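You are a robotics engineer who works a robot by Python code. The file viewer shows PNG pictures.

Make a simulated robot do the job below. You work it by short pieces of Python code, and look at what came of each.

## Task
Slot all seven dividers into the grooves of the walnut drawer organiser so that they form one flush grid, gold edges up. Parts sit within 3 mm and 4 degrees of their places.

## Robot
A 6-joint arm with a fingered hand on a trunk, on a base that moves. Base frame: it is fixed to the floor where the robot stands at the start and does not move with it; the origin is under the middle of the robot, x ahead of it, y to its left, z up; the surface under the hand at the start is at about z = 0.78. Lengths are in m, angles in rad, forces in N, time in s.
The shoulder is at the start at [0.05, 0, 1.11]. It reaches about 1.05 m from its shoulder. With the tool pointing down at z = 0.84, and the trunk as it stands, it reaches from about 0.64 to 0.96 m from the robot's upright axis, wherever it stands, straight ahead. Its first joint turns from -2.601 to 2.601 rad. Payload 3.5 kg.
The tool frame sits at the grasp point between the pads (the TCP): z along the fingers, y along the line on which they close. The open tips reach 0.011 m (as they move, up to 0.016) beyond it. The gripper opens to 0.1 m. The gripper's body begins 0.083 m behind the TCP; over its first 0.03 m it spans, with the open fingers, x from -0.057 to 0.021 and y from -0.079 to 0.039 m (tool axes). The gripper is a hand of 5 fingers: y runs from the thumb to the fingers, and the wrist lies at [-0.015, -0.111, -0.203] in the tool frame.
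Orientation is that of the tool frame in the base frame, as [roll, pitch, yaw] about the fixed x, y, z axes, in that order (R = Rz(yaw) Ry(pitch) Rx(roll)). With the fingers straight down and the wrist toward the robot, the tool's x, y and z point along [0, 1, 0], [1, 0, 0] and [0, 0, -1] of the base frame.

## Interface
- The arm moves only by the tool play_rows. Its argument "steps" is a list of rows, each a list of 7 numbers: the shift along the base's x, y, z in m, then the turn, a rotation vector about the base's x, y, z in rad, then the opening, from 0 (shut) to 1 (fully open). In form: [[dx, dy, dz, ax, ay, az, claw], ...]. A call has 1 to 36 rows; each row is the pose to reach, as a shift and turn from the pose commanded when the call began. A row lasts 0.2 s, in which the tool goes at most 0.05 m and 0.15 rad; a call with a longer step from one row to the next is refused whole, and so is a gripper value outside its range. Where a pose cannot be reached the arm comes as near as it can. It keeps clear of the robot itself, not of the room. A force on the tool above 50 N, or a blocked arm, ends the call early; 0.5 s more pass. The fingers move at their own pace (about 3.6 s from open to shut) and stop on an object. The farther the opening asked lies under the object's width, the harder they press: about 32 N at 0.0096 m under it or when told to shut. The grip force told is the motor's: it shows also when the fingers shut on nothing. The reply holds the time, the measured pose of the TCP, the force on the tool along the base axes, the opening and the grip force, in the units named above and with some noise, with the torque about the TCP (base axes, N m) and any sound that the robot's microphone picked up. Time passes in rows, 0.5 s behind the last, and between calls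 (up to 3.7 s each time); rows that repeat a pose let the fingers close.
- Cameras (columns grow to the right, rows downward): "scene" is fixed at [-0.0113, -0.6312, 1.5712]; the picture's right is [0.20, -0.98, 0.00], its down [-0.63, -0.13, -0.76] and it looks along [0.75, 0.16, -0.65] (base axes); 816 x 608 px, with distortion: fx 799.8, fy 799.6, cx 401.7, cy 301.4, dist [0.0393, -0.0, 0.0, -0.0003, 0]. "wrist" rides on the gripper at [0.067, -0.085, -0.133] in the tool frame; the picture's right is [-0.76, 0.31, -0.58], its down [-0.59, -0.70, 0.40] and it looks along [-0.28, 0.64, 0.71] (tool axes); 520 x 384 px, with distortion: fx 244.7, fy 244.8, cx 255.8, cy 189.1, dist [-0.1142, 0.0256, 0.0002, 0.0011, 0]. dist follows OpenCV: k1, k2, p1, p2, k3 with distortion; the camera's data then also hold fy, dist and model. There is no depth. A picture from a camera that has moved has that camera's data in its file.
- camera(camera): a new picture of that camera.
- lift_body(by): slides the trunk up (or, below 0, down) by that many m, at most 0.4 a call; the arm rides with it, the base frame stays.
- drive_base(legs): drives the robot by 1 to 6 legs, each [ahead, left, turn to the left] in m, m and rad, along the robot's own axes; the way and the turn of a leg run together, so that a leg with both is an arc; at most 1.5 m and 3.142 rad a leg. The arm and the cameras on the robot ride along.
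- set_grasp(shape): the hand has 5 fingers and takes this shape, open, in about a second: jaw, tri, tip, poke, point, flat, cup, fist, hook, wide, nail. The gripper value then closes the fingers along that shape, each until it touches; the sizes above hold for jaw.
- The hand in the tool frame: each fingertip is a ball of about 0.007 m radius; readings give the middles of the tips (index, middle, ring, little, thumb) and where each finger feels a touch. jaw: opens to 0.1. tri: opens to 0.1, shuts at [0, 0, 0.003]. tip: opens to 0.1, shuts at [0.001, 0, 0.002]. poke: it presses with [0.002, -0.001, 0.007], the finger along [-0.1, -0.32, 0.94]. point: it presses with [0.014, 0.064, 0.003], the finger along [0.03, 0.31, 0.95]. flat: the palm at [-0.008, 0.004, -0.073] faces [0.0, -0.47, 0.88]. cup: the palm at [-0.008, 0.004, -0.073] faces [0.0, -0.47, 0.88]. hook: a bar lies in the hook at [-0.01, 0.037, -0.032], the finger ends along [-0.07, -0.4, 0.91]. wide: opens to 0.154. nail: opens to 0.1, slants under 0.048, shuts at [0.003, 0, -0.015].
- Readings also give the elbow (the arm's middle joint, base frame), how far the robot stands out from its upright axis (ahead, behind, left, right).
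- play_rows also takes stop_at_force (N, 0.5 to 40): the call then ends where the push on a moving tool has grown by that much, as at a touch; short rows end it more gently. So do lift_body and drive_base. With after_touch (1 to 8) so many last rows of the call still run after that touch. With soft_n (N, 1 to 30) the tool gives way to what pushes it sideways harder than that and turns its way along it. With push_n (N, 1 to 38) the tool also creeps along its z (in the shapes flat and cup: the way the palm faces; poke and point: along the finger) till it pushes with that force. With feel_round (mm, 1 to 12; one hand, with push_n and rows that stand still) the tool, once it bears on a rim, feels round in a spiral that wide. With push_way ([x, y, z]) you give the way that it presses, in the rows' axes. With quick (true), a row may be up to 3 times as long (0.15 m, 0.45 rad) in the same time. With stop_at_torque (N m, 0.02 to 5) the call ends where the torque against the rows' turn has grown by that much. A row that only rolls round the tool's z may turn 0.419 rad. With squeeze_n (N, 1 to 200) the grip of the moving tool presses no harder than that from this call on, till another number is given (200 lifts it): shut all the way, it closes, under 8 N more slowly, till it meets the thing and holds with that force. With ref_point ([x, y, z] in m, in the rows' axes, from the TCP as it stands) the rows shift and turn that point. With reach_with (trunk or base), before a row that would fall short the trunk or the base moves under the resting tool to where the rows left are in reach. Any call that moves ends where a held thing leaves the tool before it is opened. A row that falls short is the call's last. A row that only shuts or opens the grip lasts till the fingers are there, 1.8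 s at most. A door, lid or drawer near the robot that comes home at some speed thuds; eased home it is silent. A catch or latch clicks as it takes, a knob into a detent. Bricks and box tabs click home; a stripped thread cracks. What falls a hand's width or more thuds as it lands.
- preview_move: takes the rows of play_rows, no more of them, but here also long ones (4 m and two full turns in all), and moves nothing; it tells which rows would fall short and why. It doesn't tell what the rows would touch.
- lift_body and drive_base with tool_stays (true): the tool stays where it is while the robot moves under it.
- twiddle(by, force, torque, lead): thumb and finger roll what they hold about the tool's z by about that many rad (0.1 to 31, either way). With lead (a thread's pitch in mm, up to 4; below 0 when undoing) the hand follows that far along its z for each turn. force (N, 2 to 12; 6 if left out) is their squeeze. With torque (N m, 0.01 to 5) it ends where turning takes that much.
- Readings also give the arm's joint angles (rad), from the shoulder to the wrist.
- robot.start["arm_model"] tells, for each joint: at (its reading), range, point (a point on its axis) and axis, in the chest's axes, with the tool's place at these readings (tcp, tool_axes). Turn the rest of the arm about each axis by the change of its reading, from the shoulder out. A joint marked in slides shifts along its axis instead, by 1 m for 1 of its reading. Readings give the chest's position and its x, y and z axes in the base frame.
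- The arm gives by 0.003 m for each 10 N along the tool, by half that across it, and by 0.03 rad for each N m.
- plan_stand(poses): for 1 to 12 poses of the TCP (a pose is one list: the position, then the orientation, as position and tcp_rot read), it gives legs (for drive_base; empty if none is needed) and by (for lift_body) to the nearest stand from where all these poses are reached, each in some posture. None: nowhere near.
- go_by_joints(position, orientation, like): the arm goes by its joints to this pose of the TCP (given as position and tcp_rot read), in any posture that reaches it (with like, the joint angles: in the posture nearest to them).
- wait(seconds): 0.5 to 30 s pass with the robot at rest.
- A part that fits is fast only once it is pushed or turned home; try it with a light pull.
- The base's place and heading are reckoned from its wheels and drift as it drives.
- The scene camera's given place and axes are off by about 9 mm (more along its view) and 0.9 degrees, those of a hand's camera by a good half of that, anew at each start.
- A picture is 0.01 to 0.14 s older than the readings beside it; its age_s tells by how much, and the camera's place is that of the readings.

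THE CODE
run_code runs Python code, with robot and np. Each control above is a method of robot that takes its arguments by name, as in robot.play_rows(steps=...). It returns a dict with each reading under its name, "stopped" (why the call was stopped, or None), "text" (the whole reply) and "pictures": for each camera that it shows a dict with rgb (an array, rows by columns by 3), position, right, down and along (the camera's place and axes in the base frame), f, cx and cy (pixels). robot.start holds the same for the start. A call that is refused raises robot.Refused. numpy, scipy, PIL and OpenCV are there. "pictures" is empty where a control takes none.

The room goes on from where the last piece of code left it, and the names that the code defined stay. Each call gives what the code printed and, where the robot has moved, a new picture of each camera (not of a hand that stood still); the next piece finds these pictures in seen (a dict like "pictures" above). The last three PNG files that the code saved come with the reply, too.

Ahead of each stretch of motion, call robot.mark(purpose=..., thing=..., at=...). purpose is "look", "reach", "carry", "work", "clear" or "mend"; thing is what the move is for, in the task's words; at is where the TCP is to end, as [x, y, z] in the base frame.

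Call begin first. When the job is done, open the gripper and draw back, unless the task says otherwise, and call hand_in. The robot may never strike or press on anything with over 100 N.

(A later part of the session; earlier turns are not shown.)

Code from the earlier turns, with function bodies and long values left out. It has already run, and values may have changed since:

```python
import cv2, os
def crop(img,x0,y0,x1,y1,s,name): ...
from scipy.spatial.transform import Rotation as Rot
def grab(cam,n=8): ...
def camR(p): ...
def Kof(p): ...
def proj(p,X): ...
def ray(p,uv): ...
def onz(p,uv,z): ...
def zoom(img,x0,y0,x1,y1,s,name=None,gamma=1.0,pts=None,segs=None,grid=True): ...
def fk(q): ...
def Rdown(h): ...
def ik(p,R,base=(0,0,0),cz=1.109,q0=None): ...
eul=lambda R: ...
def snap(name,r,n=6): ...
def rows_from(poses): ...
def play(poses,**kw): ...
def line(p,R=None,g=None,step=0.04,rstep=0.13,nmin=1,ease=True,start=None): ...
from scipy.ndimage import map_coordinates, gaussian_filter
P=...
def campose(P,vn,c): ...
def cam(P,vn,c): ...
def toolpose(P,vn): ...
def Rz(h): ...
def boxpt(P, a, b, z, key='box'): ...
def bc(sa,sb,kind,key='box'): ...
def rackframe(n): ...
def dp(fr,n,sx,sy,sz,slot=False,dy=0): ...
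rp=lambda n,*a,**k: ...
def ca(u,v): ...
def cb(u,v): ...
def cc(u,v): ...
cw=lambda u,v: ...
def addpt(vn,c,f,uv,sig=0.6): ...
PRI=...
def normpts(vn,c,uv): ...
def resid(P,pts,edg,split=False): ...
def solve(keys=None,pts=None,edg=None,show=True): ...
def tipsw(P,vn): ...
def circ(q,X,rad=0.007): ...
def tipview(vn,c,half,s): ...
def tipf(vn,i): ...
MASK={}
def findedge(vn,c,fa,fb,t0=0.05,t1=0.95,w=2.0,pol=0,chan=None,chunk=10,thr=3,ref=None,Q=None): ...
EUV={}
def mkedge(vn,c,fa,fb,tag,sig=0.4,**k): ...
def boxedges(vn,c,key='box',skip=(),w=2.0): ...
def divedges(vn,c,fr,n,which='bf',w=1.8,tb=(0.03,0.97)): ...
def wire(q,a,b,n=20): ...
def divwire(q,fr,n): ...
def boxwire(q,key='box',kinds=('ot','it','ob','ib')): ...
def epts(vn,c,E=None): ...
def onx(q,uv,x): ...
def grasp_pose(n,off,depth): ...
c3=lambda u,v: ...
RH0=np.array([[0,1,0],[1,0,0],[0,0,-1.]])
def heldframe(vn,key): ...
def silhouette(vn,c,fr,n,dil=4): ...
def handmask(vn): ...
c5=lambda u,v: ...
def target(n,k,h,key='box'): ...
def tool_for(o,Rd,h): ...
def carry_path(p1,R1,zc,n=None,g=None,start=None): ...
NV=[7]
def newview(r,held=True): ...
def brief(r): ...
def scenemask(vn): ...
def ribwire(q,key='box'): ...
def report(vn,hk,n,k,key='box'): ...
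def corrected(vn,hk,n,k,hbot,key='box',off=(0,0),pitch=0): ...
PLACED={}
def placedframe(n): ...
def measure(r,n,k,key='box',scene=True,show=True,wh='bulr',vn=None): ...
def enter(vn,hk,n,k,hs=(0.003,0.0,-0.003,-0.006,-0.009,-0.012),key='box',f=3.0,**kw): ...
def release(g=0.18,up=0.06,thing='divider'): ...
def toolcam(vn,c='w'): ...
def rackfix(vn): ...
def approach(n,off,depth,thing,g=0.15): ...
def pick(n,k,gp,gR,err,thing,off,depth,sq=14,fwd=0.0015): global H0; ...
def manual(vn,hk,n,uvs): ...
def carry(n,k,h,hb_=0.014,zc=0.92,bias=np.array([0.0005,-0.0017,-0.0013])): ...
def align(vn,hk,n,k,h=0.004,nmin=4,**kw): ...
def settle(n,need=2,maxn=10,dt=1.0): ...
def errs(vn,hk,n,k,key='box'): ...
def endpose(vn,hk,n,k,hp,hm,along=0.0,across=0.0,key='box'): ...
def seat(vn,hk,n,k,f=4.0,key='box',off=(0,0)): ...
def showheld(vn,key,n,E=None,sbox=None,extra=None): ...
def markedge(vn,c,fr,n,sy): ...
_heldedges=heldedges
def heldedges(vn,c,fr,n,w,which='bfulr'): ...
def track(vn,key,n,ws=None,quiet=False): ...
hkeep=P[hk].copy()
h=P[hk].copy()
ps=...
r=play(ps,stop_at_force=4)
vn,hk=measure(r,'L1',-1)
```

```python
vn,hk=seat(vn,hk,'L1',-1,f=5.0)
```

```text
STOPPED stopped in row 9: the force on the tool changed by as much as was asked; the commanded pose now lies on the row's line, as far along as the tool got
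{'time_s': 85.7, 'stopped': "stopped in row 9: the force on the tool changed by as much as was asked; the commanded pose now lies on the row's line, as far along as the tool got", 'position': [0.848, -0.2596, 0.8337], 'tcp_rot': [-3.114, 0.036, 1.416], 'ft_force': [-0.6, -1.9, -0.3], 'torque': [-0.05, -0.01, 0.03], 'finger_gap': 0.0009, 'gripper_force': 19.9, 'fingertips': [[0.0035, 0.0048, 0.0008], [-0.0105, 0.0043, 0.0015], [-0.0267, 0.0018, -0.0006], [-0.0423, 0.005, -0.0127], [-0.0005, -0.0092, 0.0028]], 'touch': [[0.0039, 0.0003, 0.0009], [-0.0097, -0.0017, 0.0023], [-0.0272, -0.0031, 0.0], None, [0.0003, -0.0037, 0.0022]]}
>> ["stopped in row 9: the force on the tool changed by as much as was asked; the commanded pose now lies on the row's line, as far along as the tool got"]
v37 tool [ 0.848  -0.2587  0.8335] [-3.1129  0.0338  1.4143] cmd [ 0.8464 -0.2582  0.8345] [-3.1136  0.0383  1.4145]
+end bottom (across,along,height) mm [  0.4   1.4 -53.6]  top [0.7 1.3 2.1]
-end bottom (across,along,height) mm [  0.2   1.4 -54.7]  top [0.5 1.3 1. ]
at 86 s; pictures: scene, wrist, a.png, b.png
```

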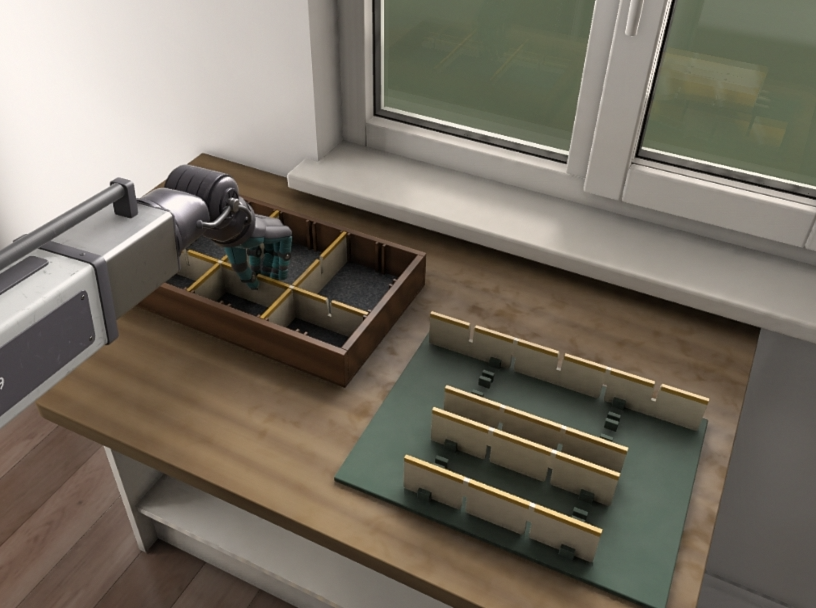

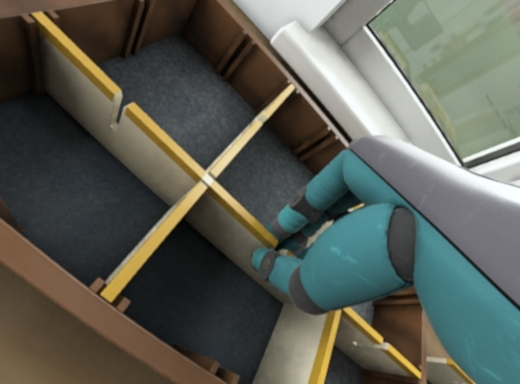

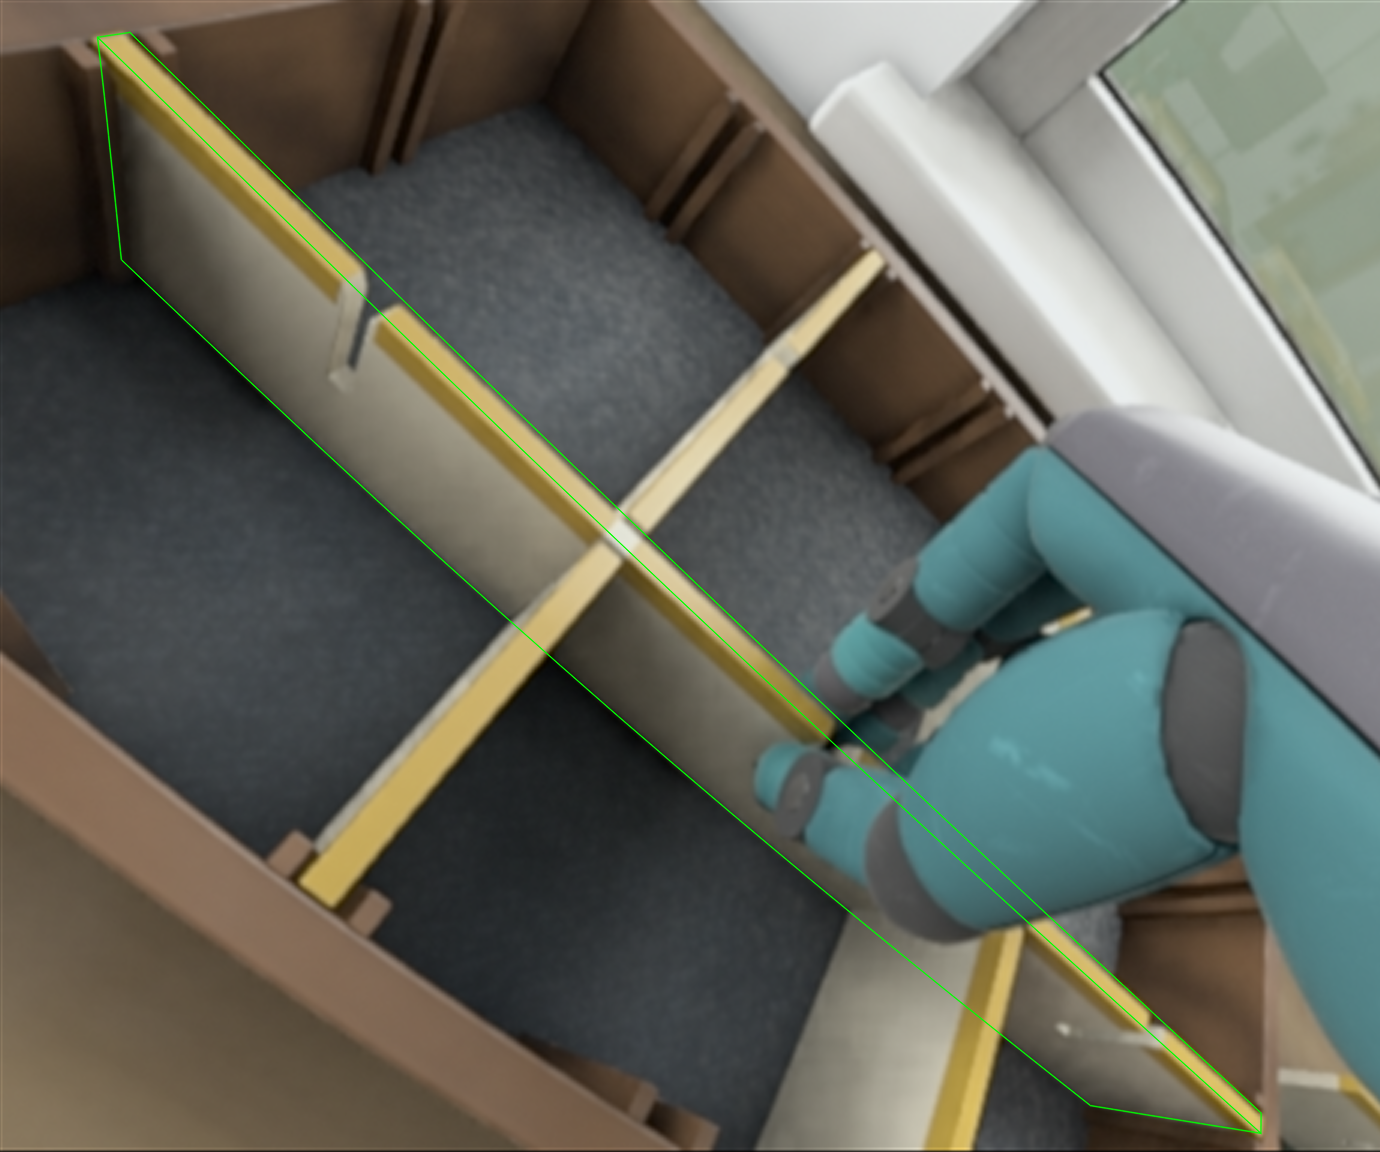

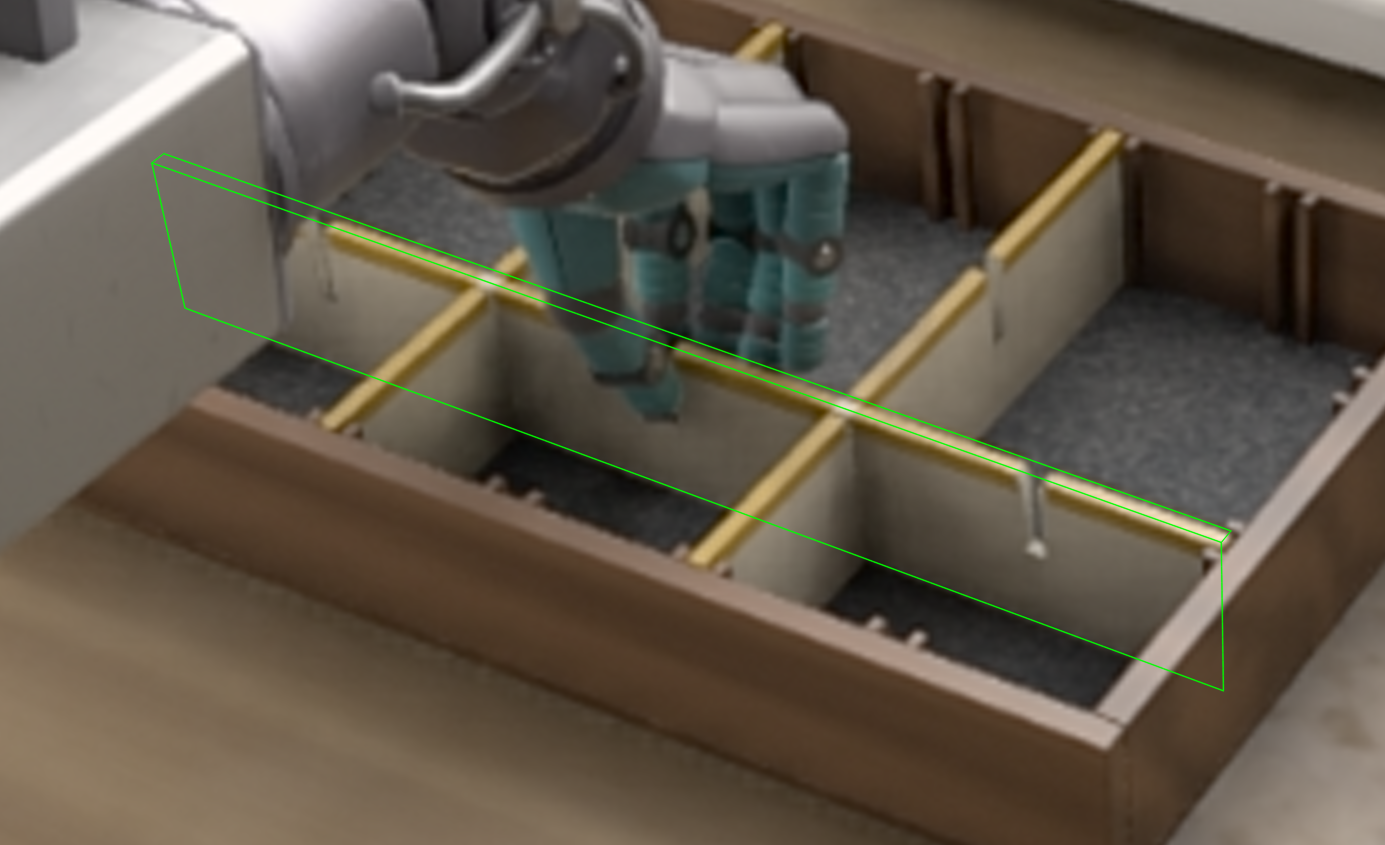

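```python
PLACED['L1']=-1
r=release(g=0.17,up=0.045,thing='first long divider')
assert 'touch' not in r
gp,gR,err=approach('L2',0.003,0.012,'second long divider',g=0.17)
def boxview(vn):
    q=cam(P,vn,'s'); zoom(q['rgb'],100,170,440,400,4,'b.png',0.7,None,boxwire(q,kinds=('ot',))+sum([divwire(q,placedframe(m),m)[:2] for m in PLACED],[]))
boxview('v%d'%NV[0])
```

```text
{'time_s': 88.1, 'stopped': None, 'position': [0.8482, -0.2586, 0.8769], 'tcp_rot': [-3.114, 0.034, 1.412], 'ft_force': [-0.1, -0.3, -0.1], 'torque': [-0.01, 0.04, 0.0], 'finger_gap': 0.0163, 'gripper_force': 0.0, 'fingertips': [[0.0062, 0.0152, 0.0042], [-0.0106, 0.0149, 0.0038], [-0.028, 0.0165, 0.0007], [-0.0426, 0.0183, -0.0121], [-0.0003, -0.0167, 0.0035]]}
{'time_s': 92.1, 'stopped': None, 'position': [0.7706, -0.7009, 0.8661], 'tcp_rot': [-3.141, 0.0, 1.331], 'ft_force': [0.9, -0.5, 0.1], 'torque': [0.0, 0.0, 0.06], 'finger_gap': 0.0163, 'gripper_force': 0.0, 'fingertips': [[0.0062, 0.0152, 0.0042], [-0.0106, 0.0149, 0.0038], [-0.028, 0.0165, 0.0007], [-0.0426, 0.0183, -0.0121], [-0.0003, -0.0167, 0.0035]]}
v38 tool [ 0.7713 -0.701   0.8671] [-3.1405 -0.0014  1.3319] cmd [ 0.7716 -0.6991  0.8689] [3.1416 0.     1.3311]
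rms 0.18 true-cmd [-0.6 -1.6 -1.7] [0.0018 0.0008 0.0007]
at 92 s; pictures: scene, wrist, a.png, b.png
```

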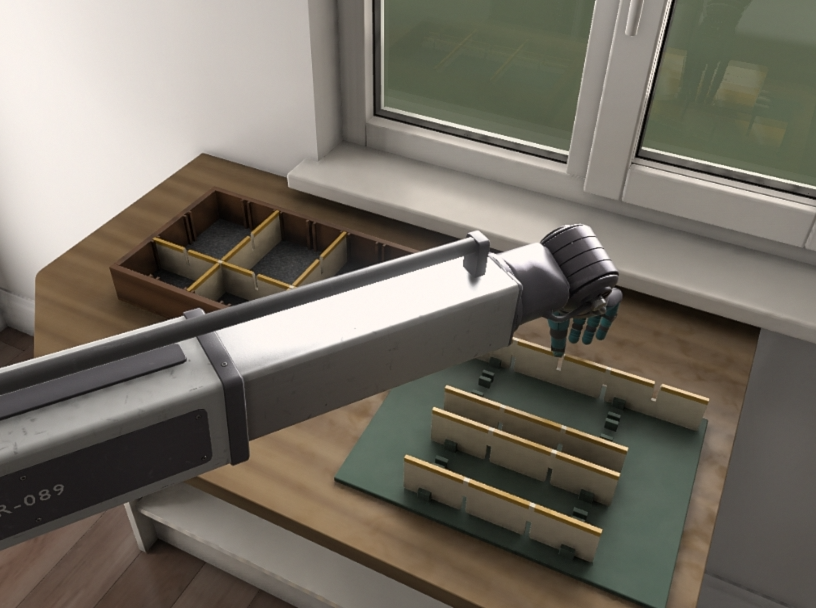

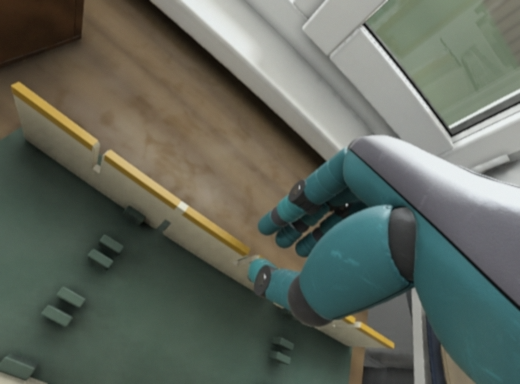

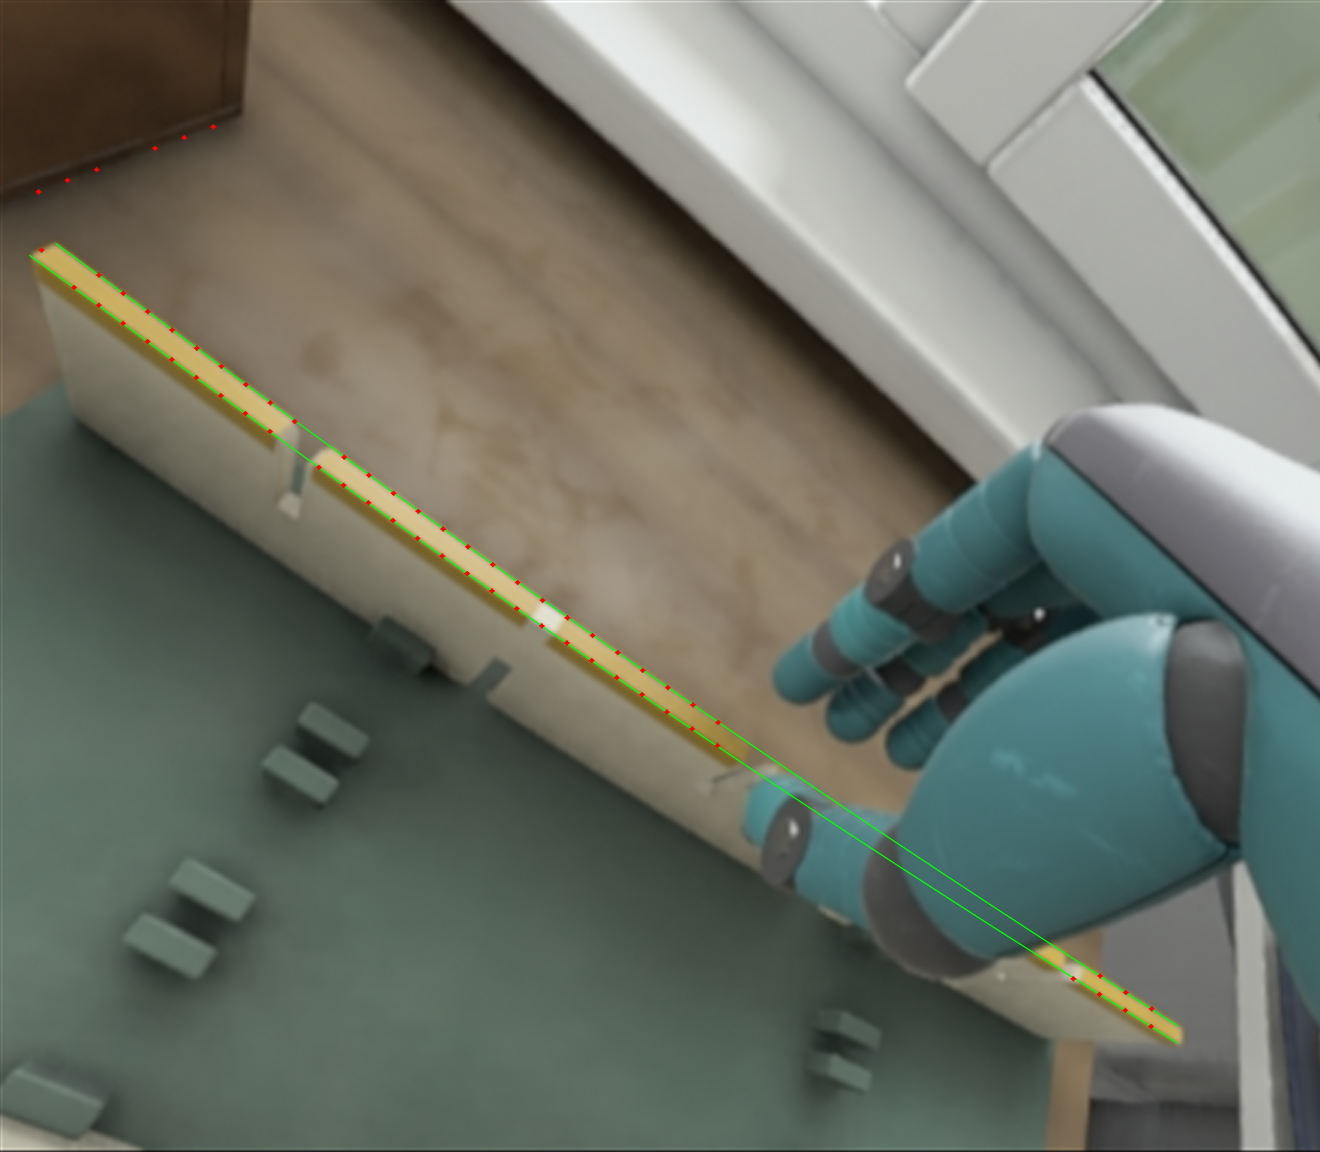

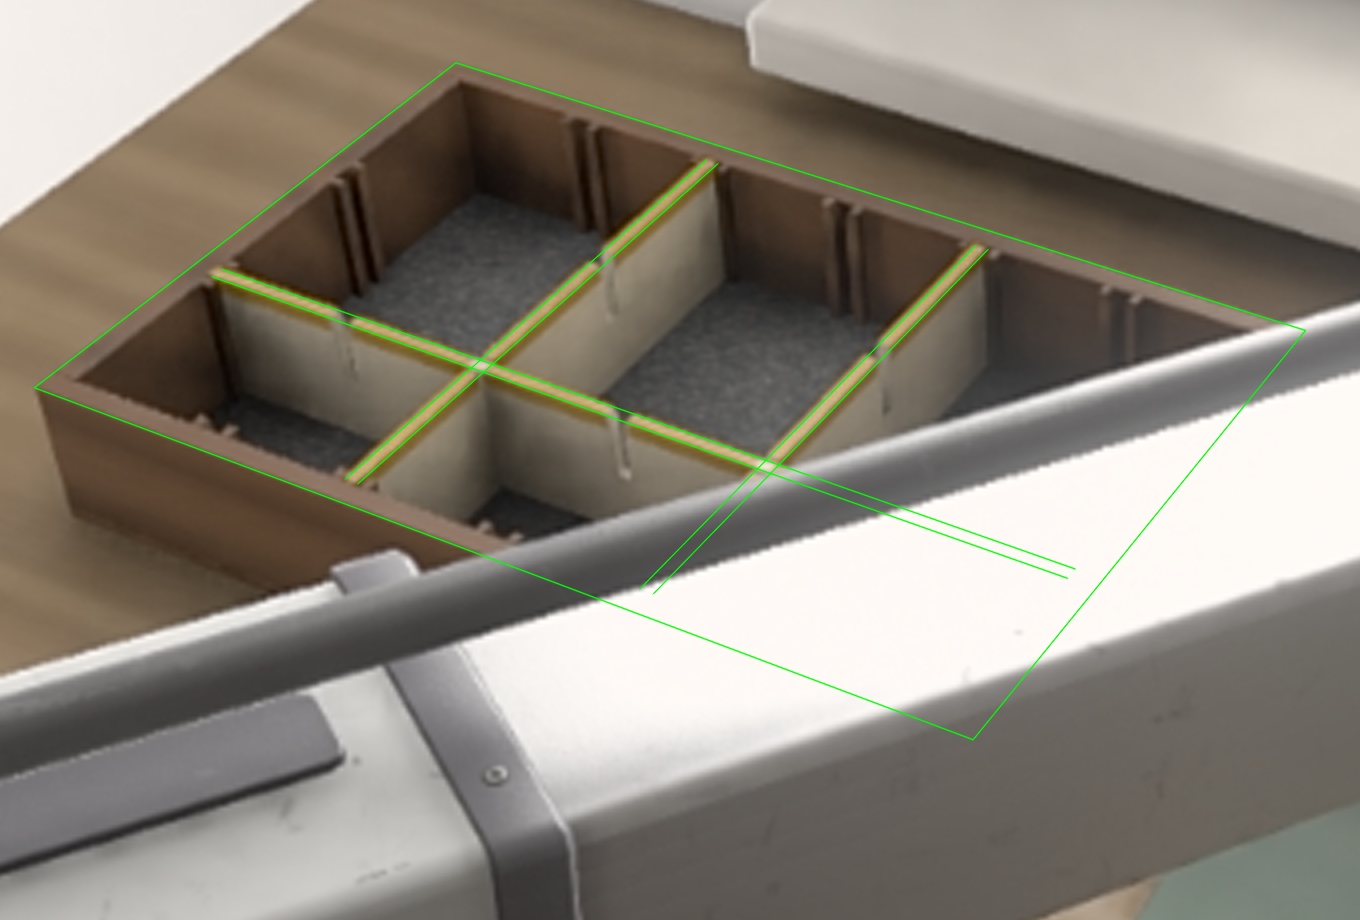

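```python
vn,hk=pick('L2',1,gp,gR,err,'second long divider',0.003,0.012,sq=20,fwd=0.001)
```

```text
{'time_s': 96.7, 'stopped': None, 'position': [0.7737, -0.6986, 0.8332], 'tcp_rot': [-3.141, 0.0, 1.337], 'ft_force': [-0.7, 0.4, 0.3], 'mean force': [-0.28, 0.07, -0.03], 'torque': [0.0, -0.03, 0.19], 'finger_gap': 0.0059, 'gripper_force': 20.3, 'fingertips': [[0.0059, 0.0085, 0.0022], [-0.0116, 0.0079, 0.004], [-0.027, 0.0083, 0.0014], [-0.0422, 0.0088, -0.0125], [0.0, -0.0064, 0.0021]], 'touch': [[0.0065, 0.0029, 0.0019], [-0.0118, 0.0029, 0.0032], [-0.0262, 0.0035, -0.0004], None, [-0.0002, -0.0024, 0.0014]]}
{'time_s': 98.6, 'stopped': None, 'position': [0.7738, -0.6996, 0.9186], 'tcp_rot': [-3.14, 0.001, 1.332], 'ft_force': [1.3, -0.5, -0.9], 'torque': [0.01, -0.01, -0.01], 'finger_gap': 0.001, 'gripper_force': 20.2, 'fingertips': [[0.0076, 0.0111, 0.0028], [-0.0094, 0.0067, 0.0038], [-0.0274, 0.0049, -0.0008], [-0.0417, 0.007, -0.0118], [0.0024, -0.0048, 0.0002]], 'touch': [[0.0087, 0.0058, 0.0033], [-0.0094, 0.0015, 0.003], None, None, [0.0022, -0.0012, 0.0014]]}
v39 tool [ 0.7742 -0.6991  0.9198] [-3.1415  0.0002  1.3329] cmd [ 0.7731 -0.6977  0.9197] [3.1416 0.     1.3311]
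h39 [ 0.002  -0.0164 -0.0326 -0.0304 -0.0729  0.2796] rms 0.38 ['hback', 'hbot', 'hendl', 'mark1']
at 99 s; pictures: scene, wrist, a.png, b.png
```

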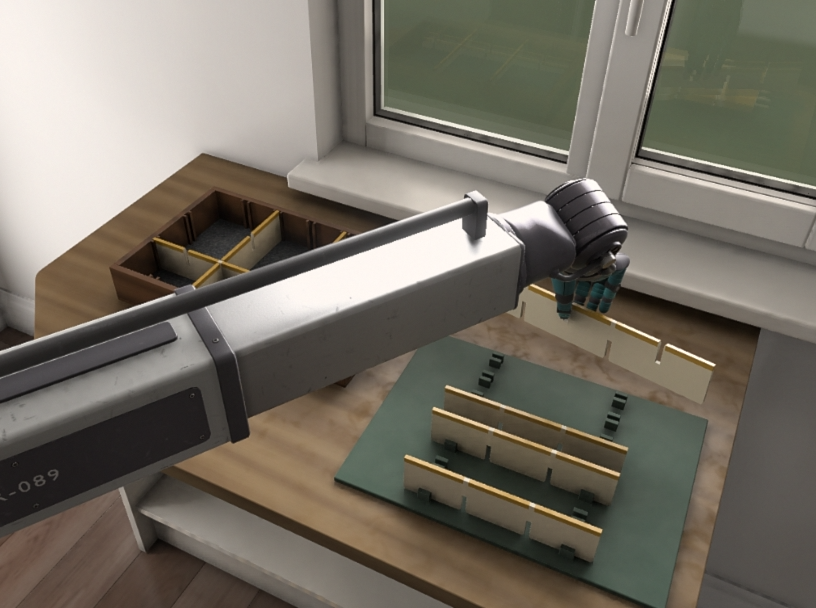

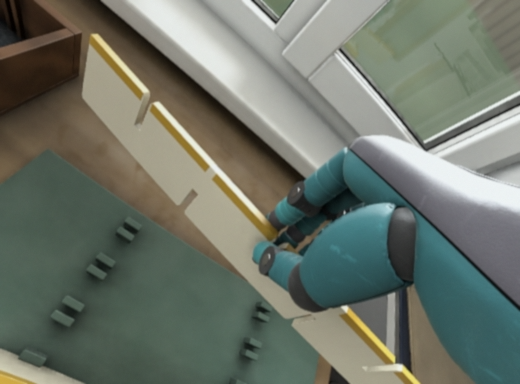

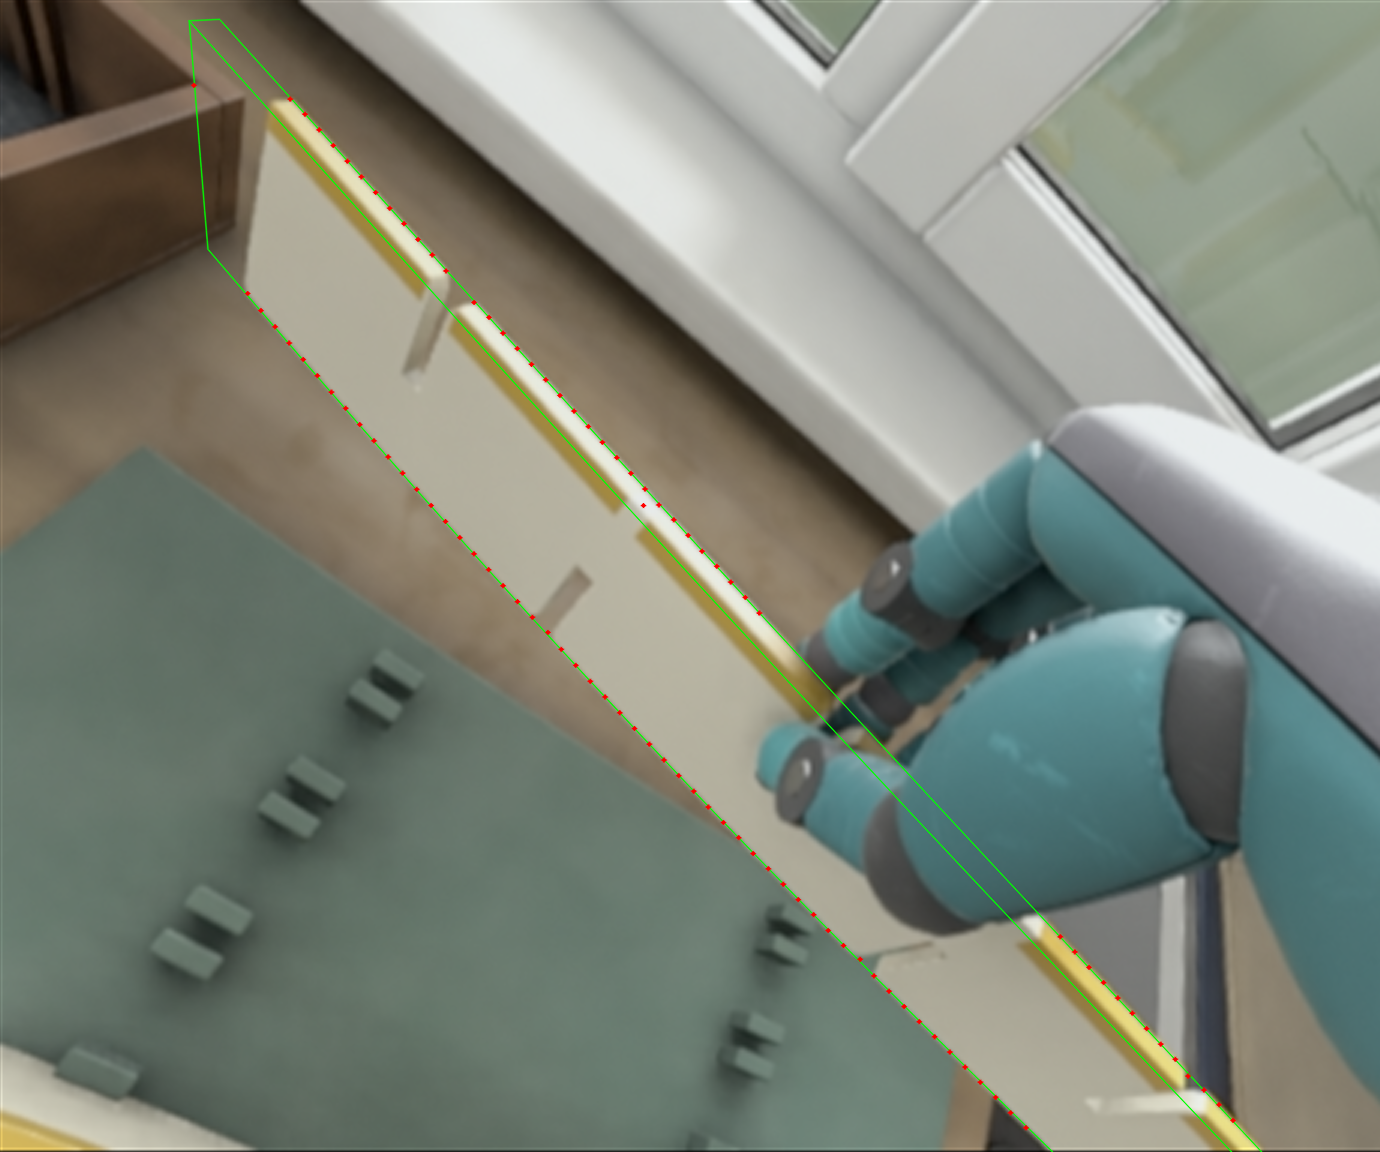

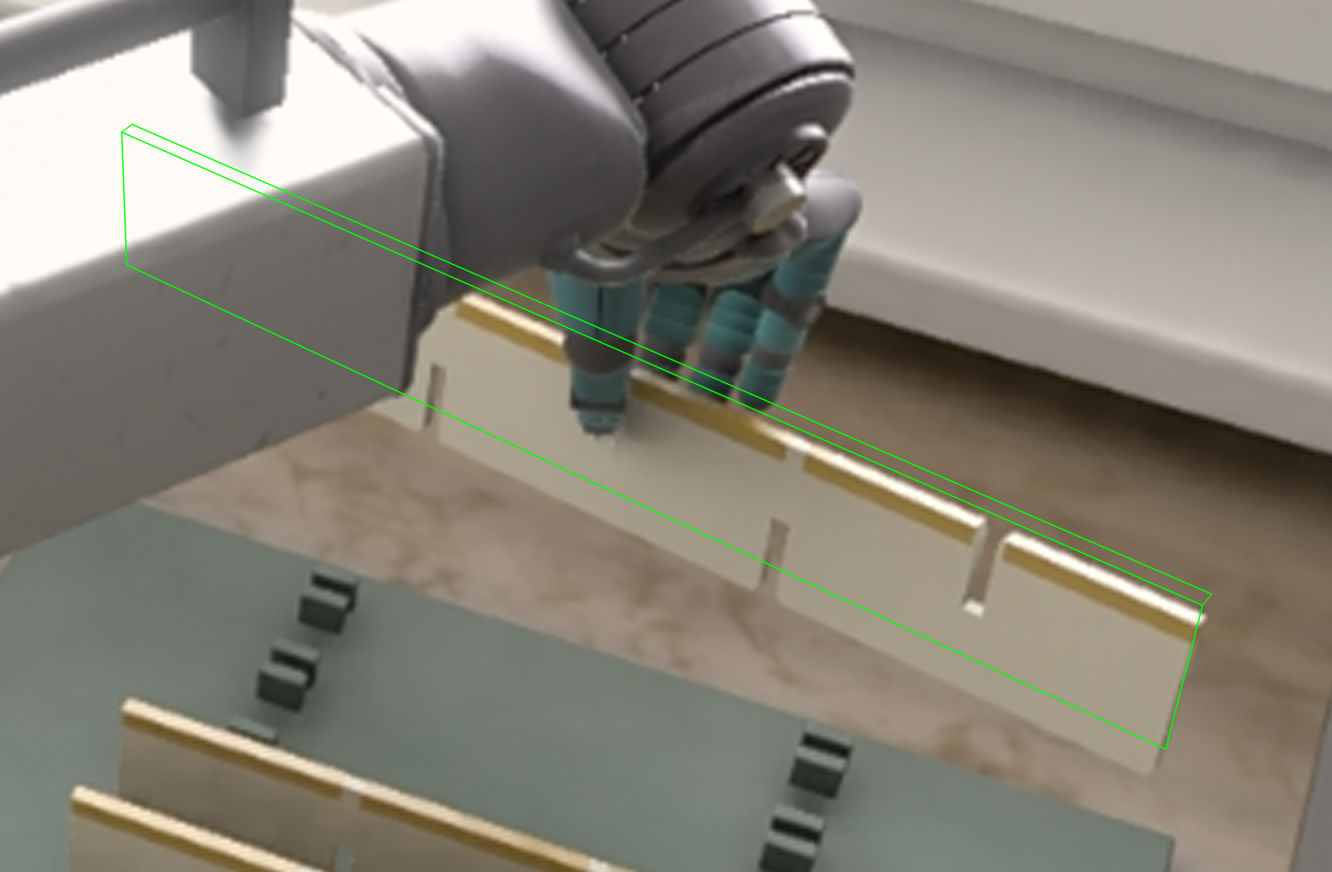

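```python
P[hk]=np.array([-0.003,0.002,-0.012,0.05,-0.07,0.28])
manual(vn,hk,'L2',[(271/3,102/3),(244/3,287/3),None,None]); print(P[hk])
fr=heldframe(vn,hk); MASK[vn,'s']=scenemask(vn)
for w in (3,2,1.5):
    E=heldedges(vn,'w',fr,'L2',w,'bfulr')+heldedges(vn,'s',fr,'L2',w,'bfulr'); solve([hk,'d'+vn],[],E,w<2)
print(sorted(set((e[1],e[6]) for e in E)))
showheld(vn,hk,'L2',E)
```

```text
[-0.0026  0.0019 -0.0112  0.0946 -0.0496  0.2785]
rms 0.35232014327694844
h39 [-0.      0.0021 -0.0113  0.1082 -0.0602  0.2901] +- [0.0006 0.0007 0.0007 0.0038 0.0024 0.0019]
dv39 [-0.0009  0.0013 -0.0009  0.0021 -0.0002 -0.0009] +- [0.0007 0.0007 0.0006 0.0017 0.0017 0.0017]
[('s', 'hback'), ('s', 'hbot'), ('s', 'hendr'), ('s', 'hfront'), ('w', 'hback'), ('w', 'hbot'), ('w', 'hendl'), ('w', 'hfront'), ('w', 'htipl')]
at 99 s; pictures: a.png, b.png
```

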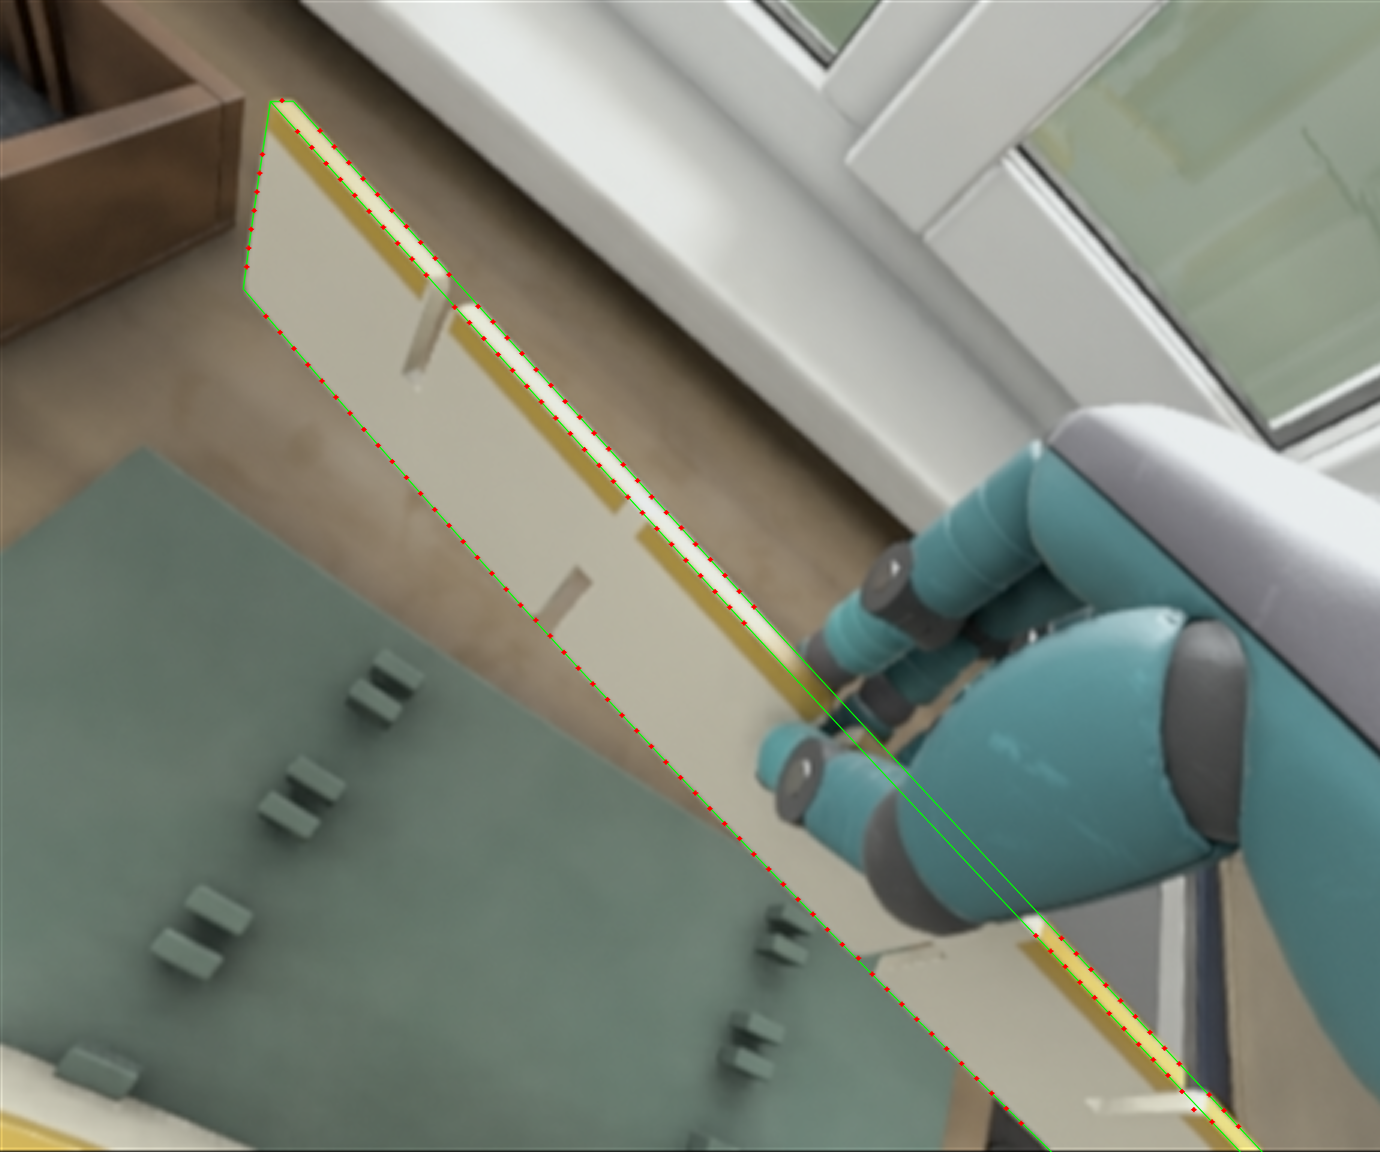

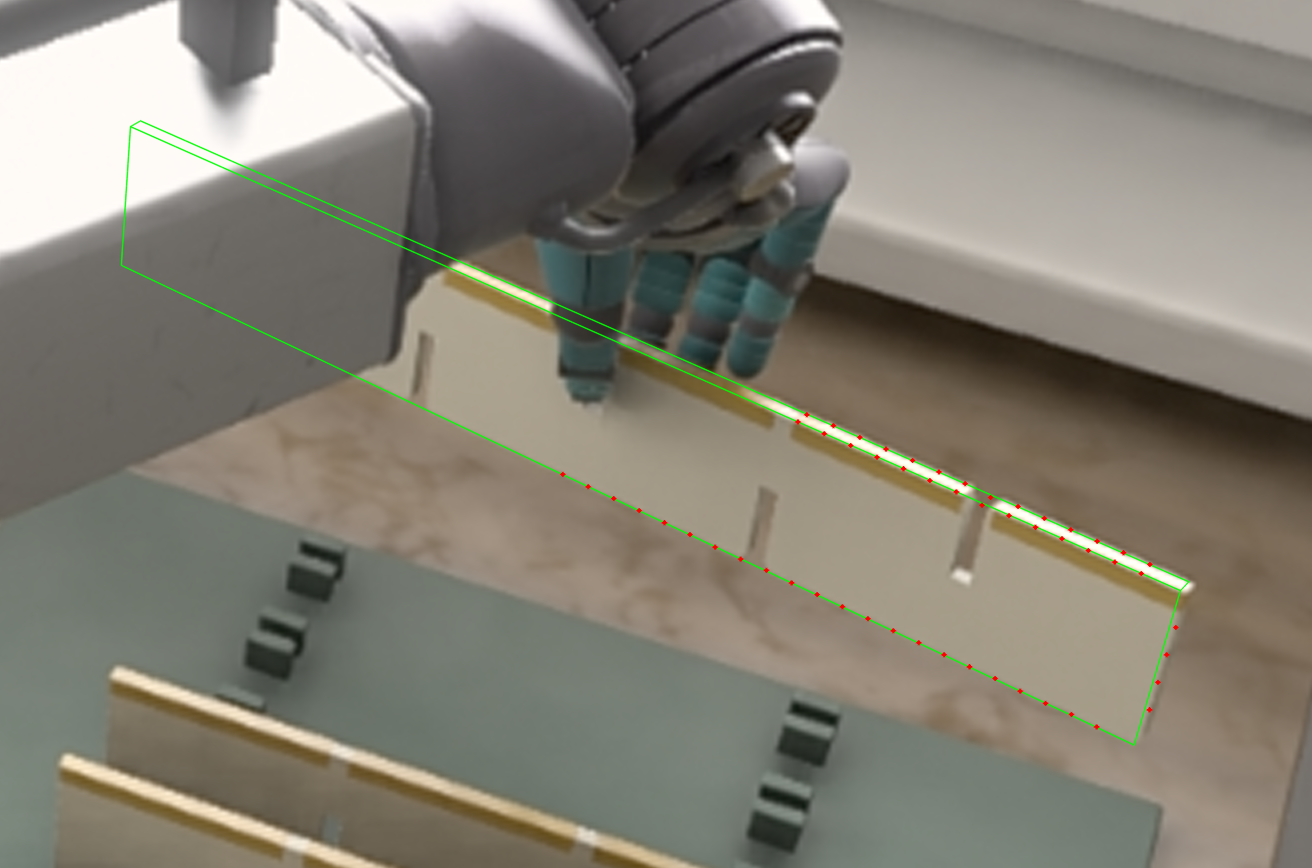

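```python
h=P[hk].copy(); h[3:]=[0.09,-0.05,0.26]
r=carry('L2',1,h,hb_=0.022,zc=0.937,bias=np.array([0.0007,-0.0016,-0.002])); vn,hk=measure(r,'L2',1)
```

```text
{'time_s': 102.3, 'stopped': None, 'position': [0.9163, -0.28, 0.9115], 'tcp_rot': [3.047, -0.037, 1.557], 'ft_force': [-0.3, 0.1, -0.7], 'torque': [-0.02, 0.0, 0.02], 'finger_gap': 0.0009, 'gripper_force': 19.6, 'fingertips': [[0.0055, 0.0097, 0.0029], [-0.011, 0.0047, 0.0042], [-0.0274, 0.0049, -0.0008], [-0.0417, 0.007, -0.0118], [-0.0001, -0.0062, 0.0021]], 'touch': [[0.0073, 0.006, 0.0022], [-0.0101, 0.0013, 0.0032], None, None, [-0.0003, -0.0007, 0.0015]]}
v40 tool [ 0.9167 -0.2799  0.911 ] [ 3.0453 -0.0357  1.5569] cmd [ 0.9162 -0.2794  0.9122] [ 3.0461 -0.0377  1.5603]
h40 [-0.0014  0.001  -0.0113  0.0845 -0.0604  0.2815] rms 0.34 ['hback', 'hbot', 'hendl', 'mark1']
d [-0.0006 -0.0002  0.0001  0.0015  0.0002  0.0006] h [-0.0015  0.0014 -0.0108  0.0871 -0.0583  0.2802] rms [np.float64(0.51), np.float64(0.35), np.float64(0.23)]
true-cmd [-0.2 -0.5 -1.2] [-0.0006 -0.0006 -0.0028]
+end bottom (across,along,height) mm [ 3.1 -1.2 20.9]  top [ 2.9 -0.7 76.6]
-end bottom (across,along,height) mm [-5.6 -1.  23.6]  top [-5.8 -0.6 79.3]
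at 102 s; pictures: scene, wrist, a.png, b.png
```

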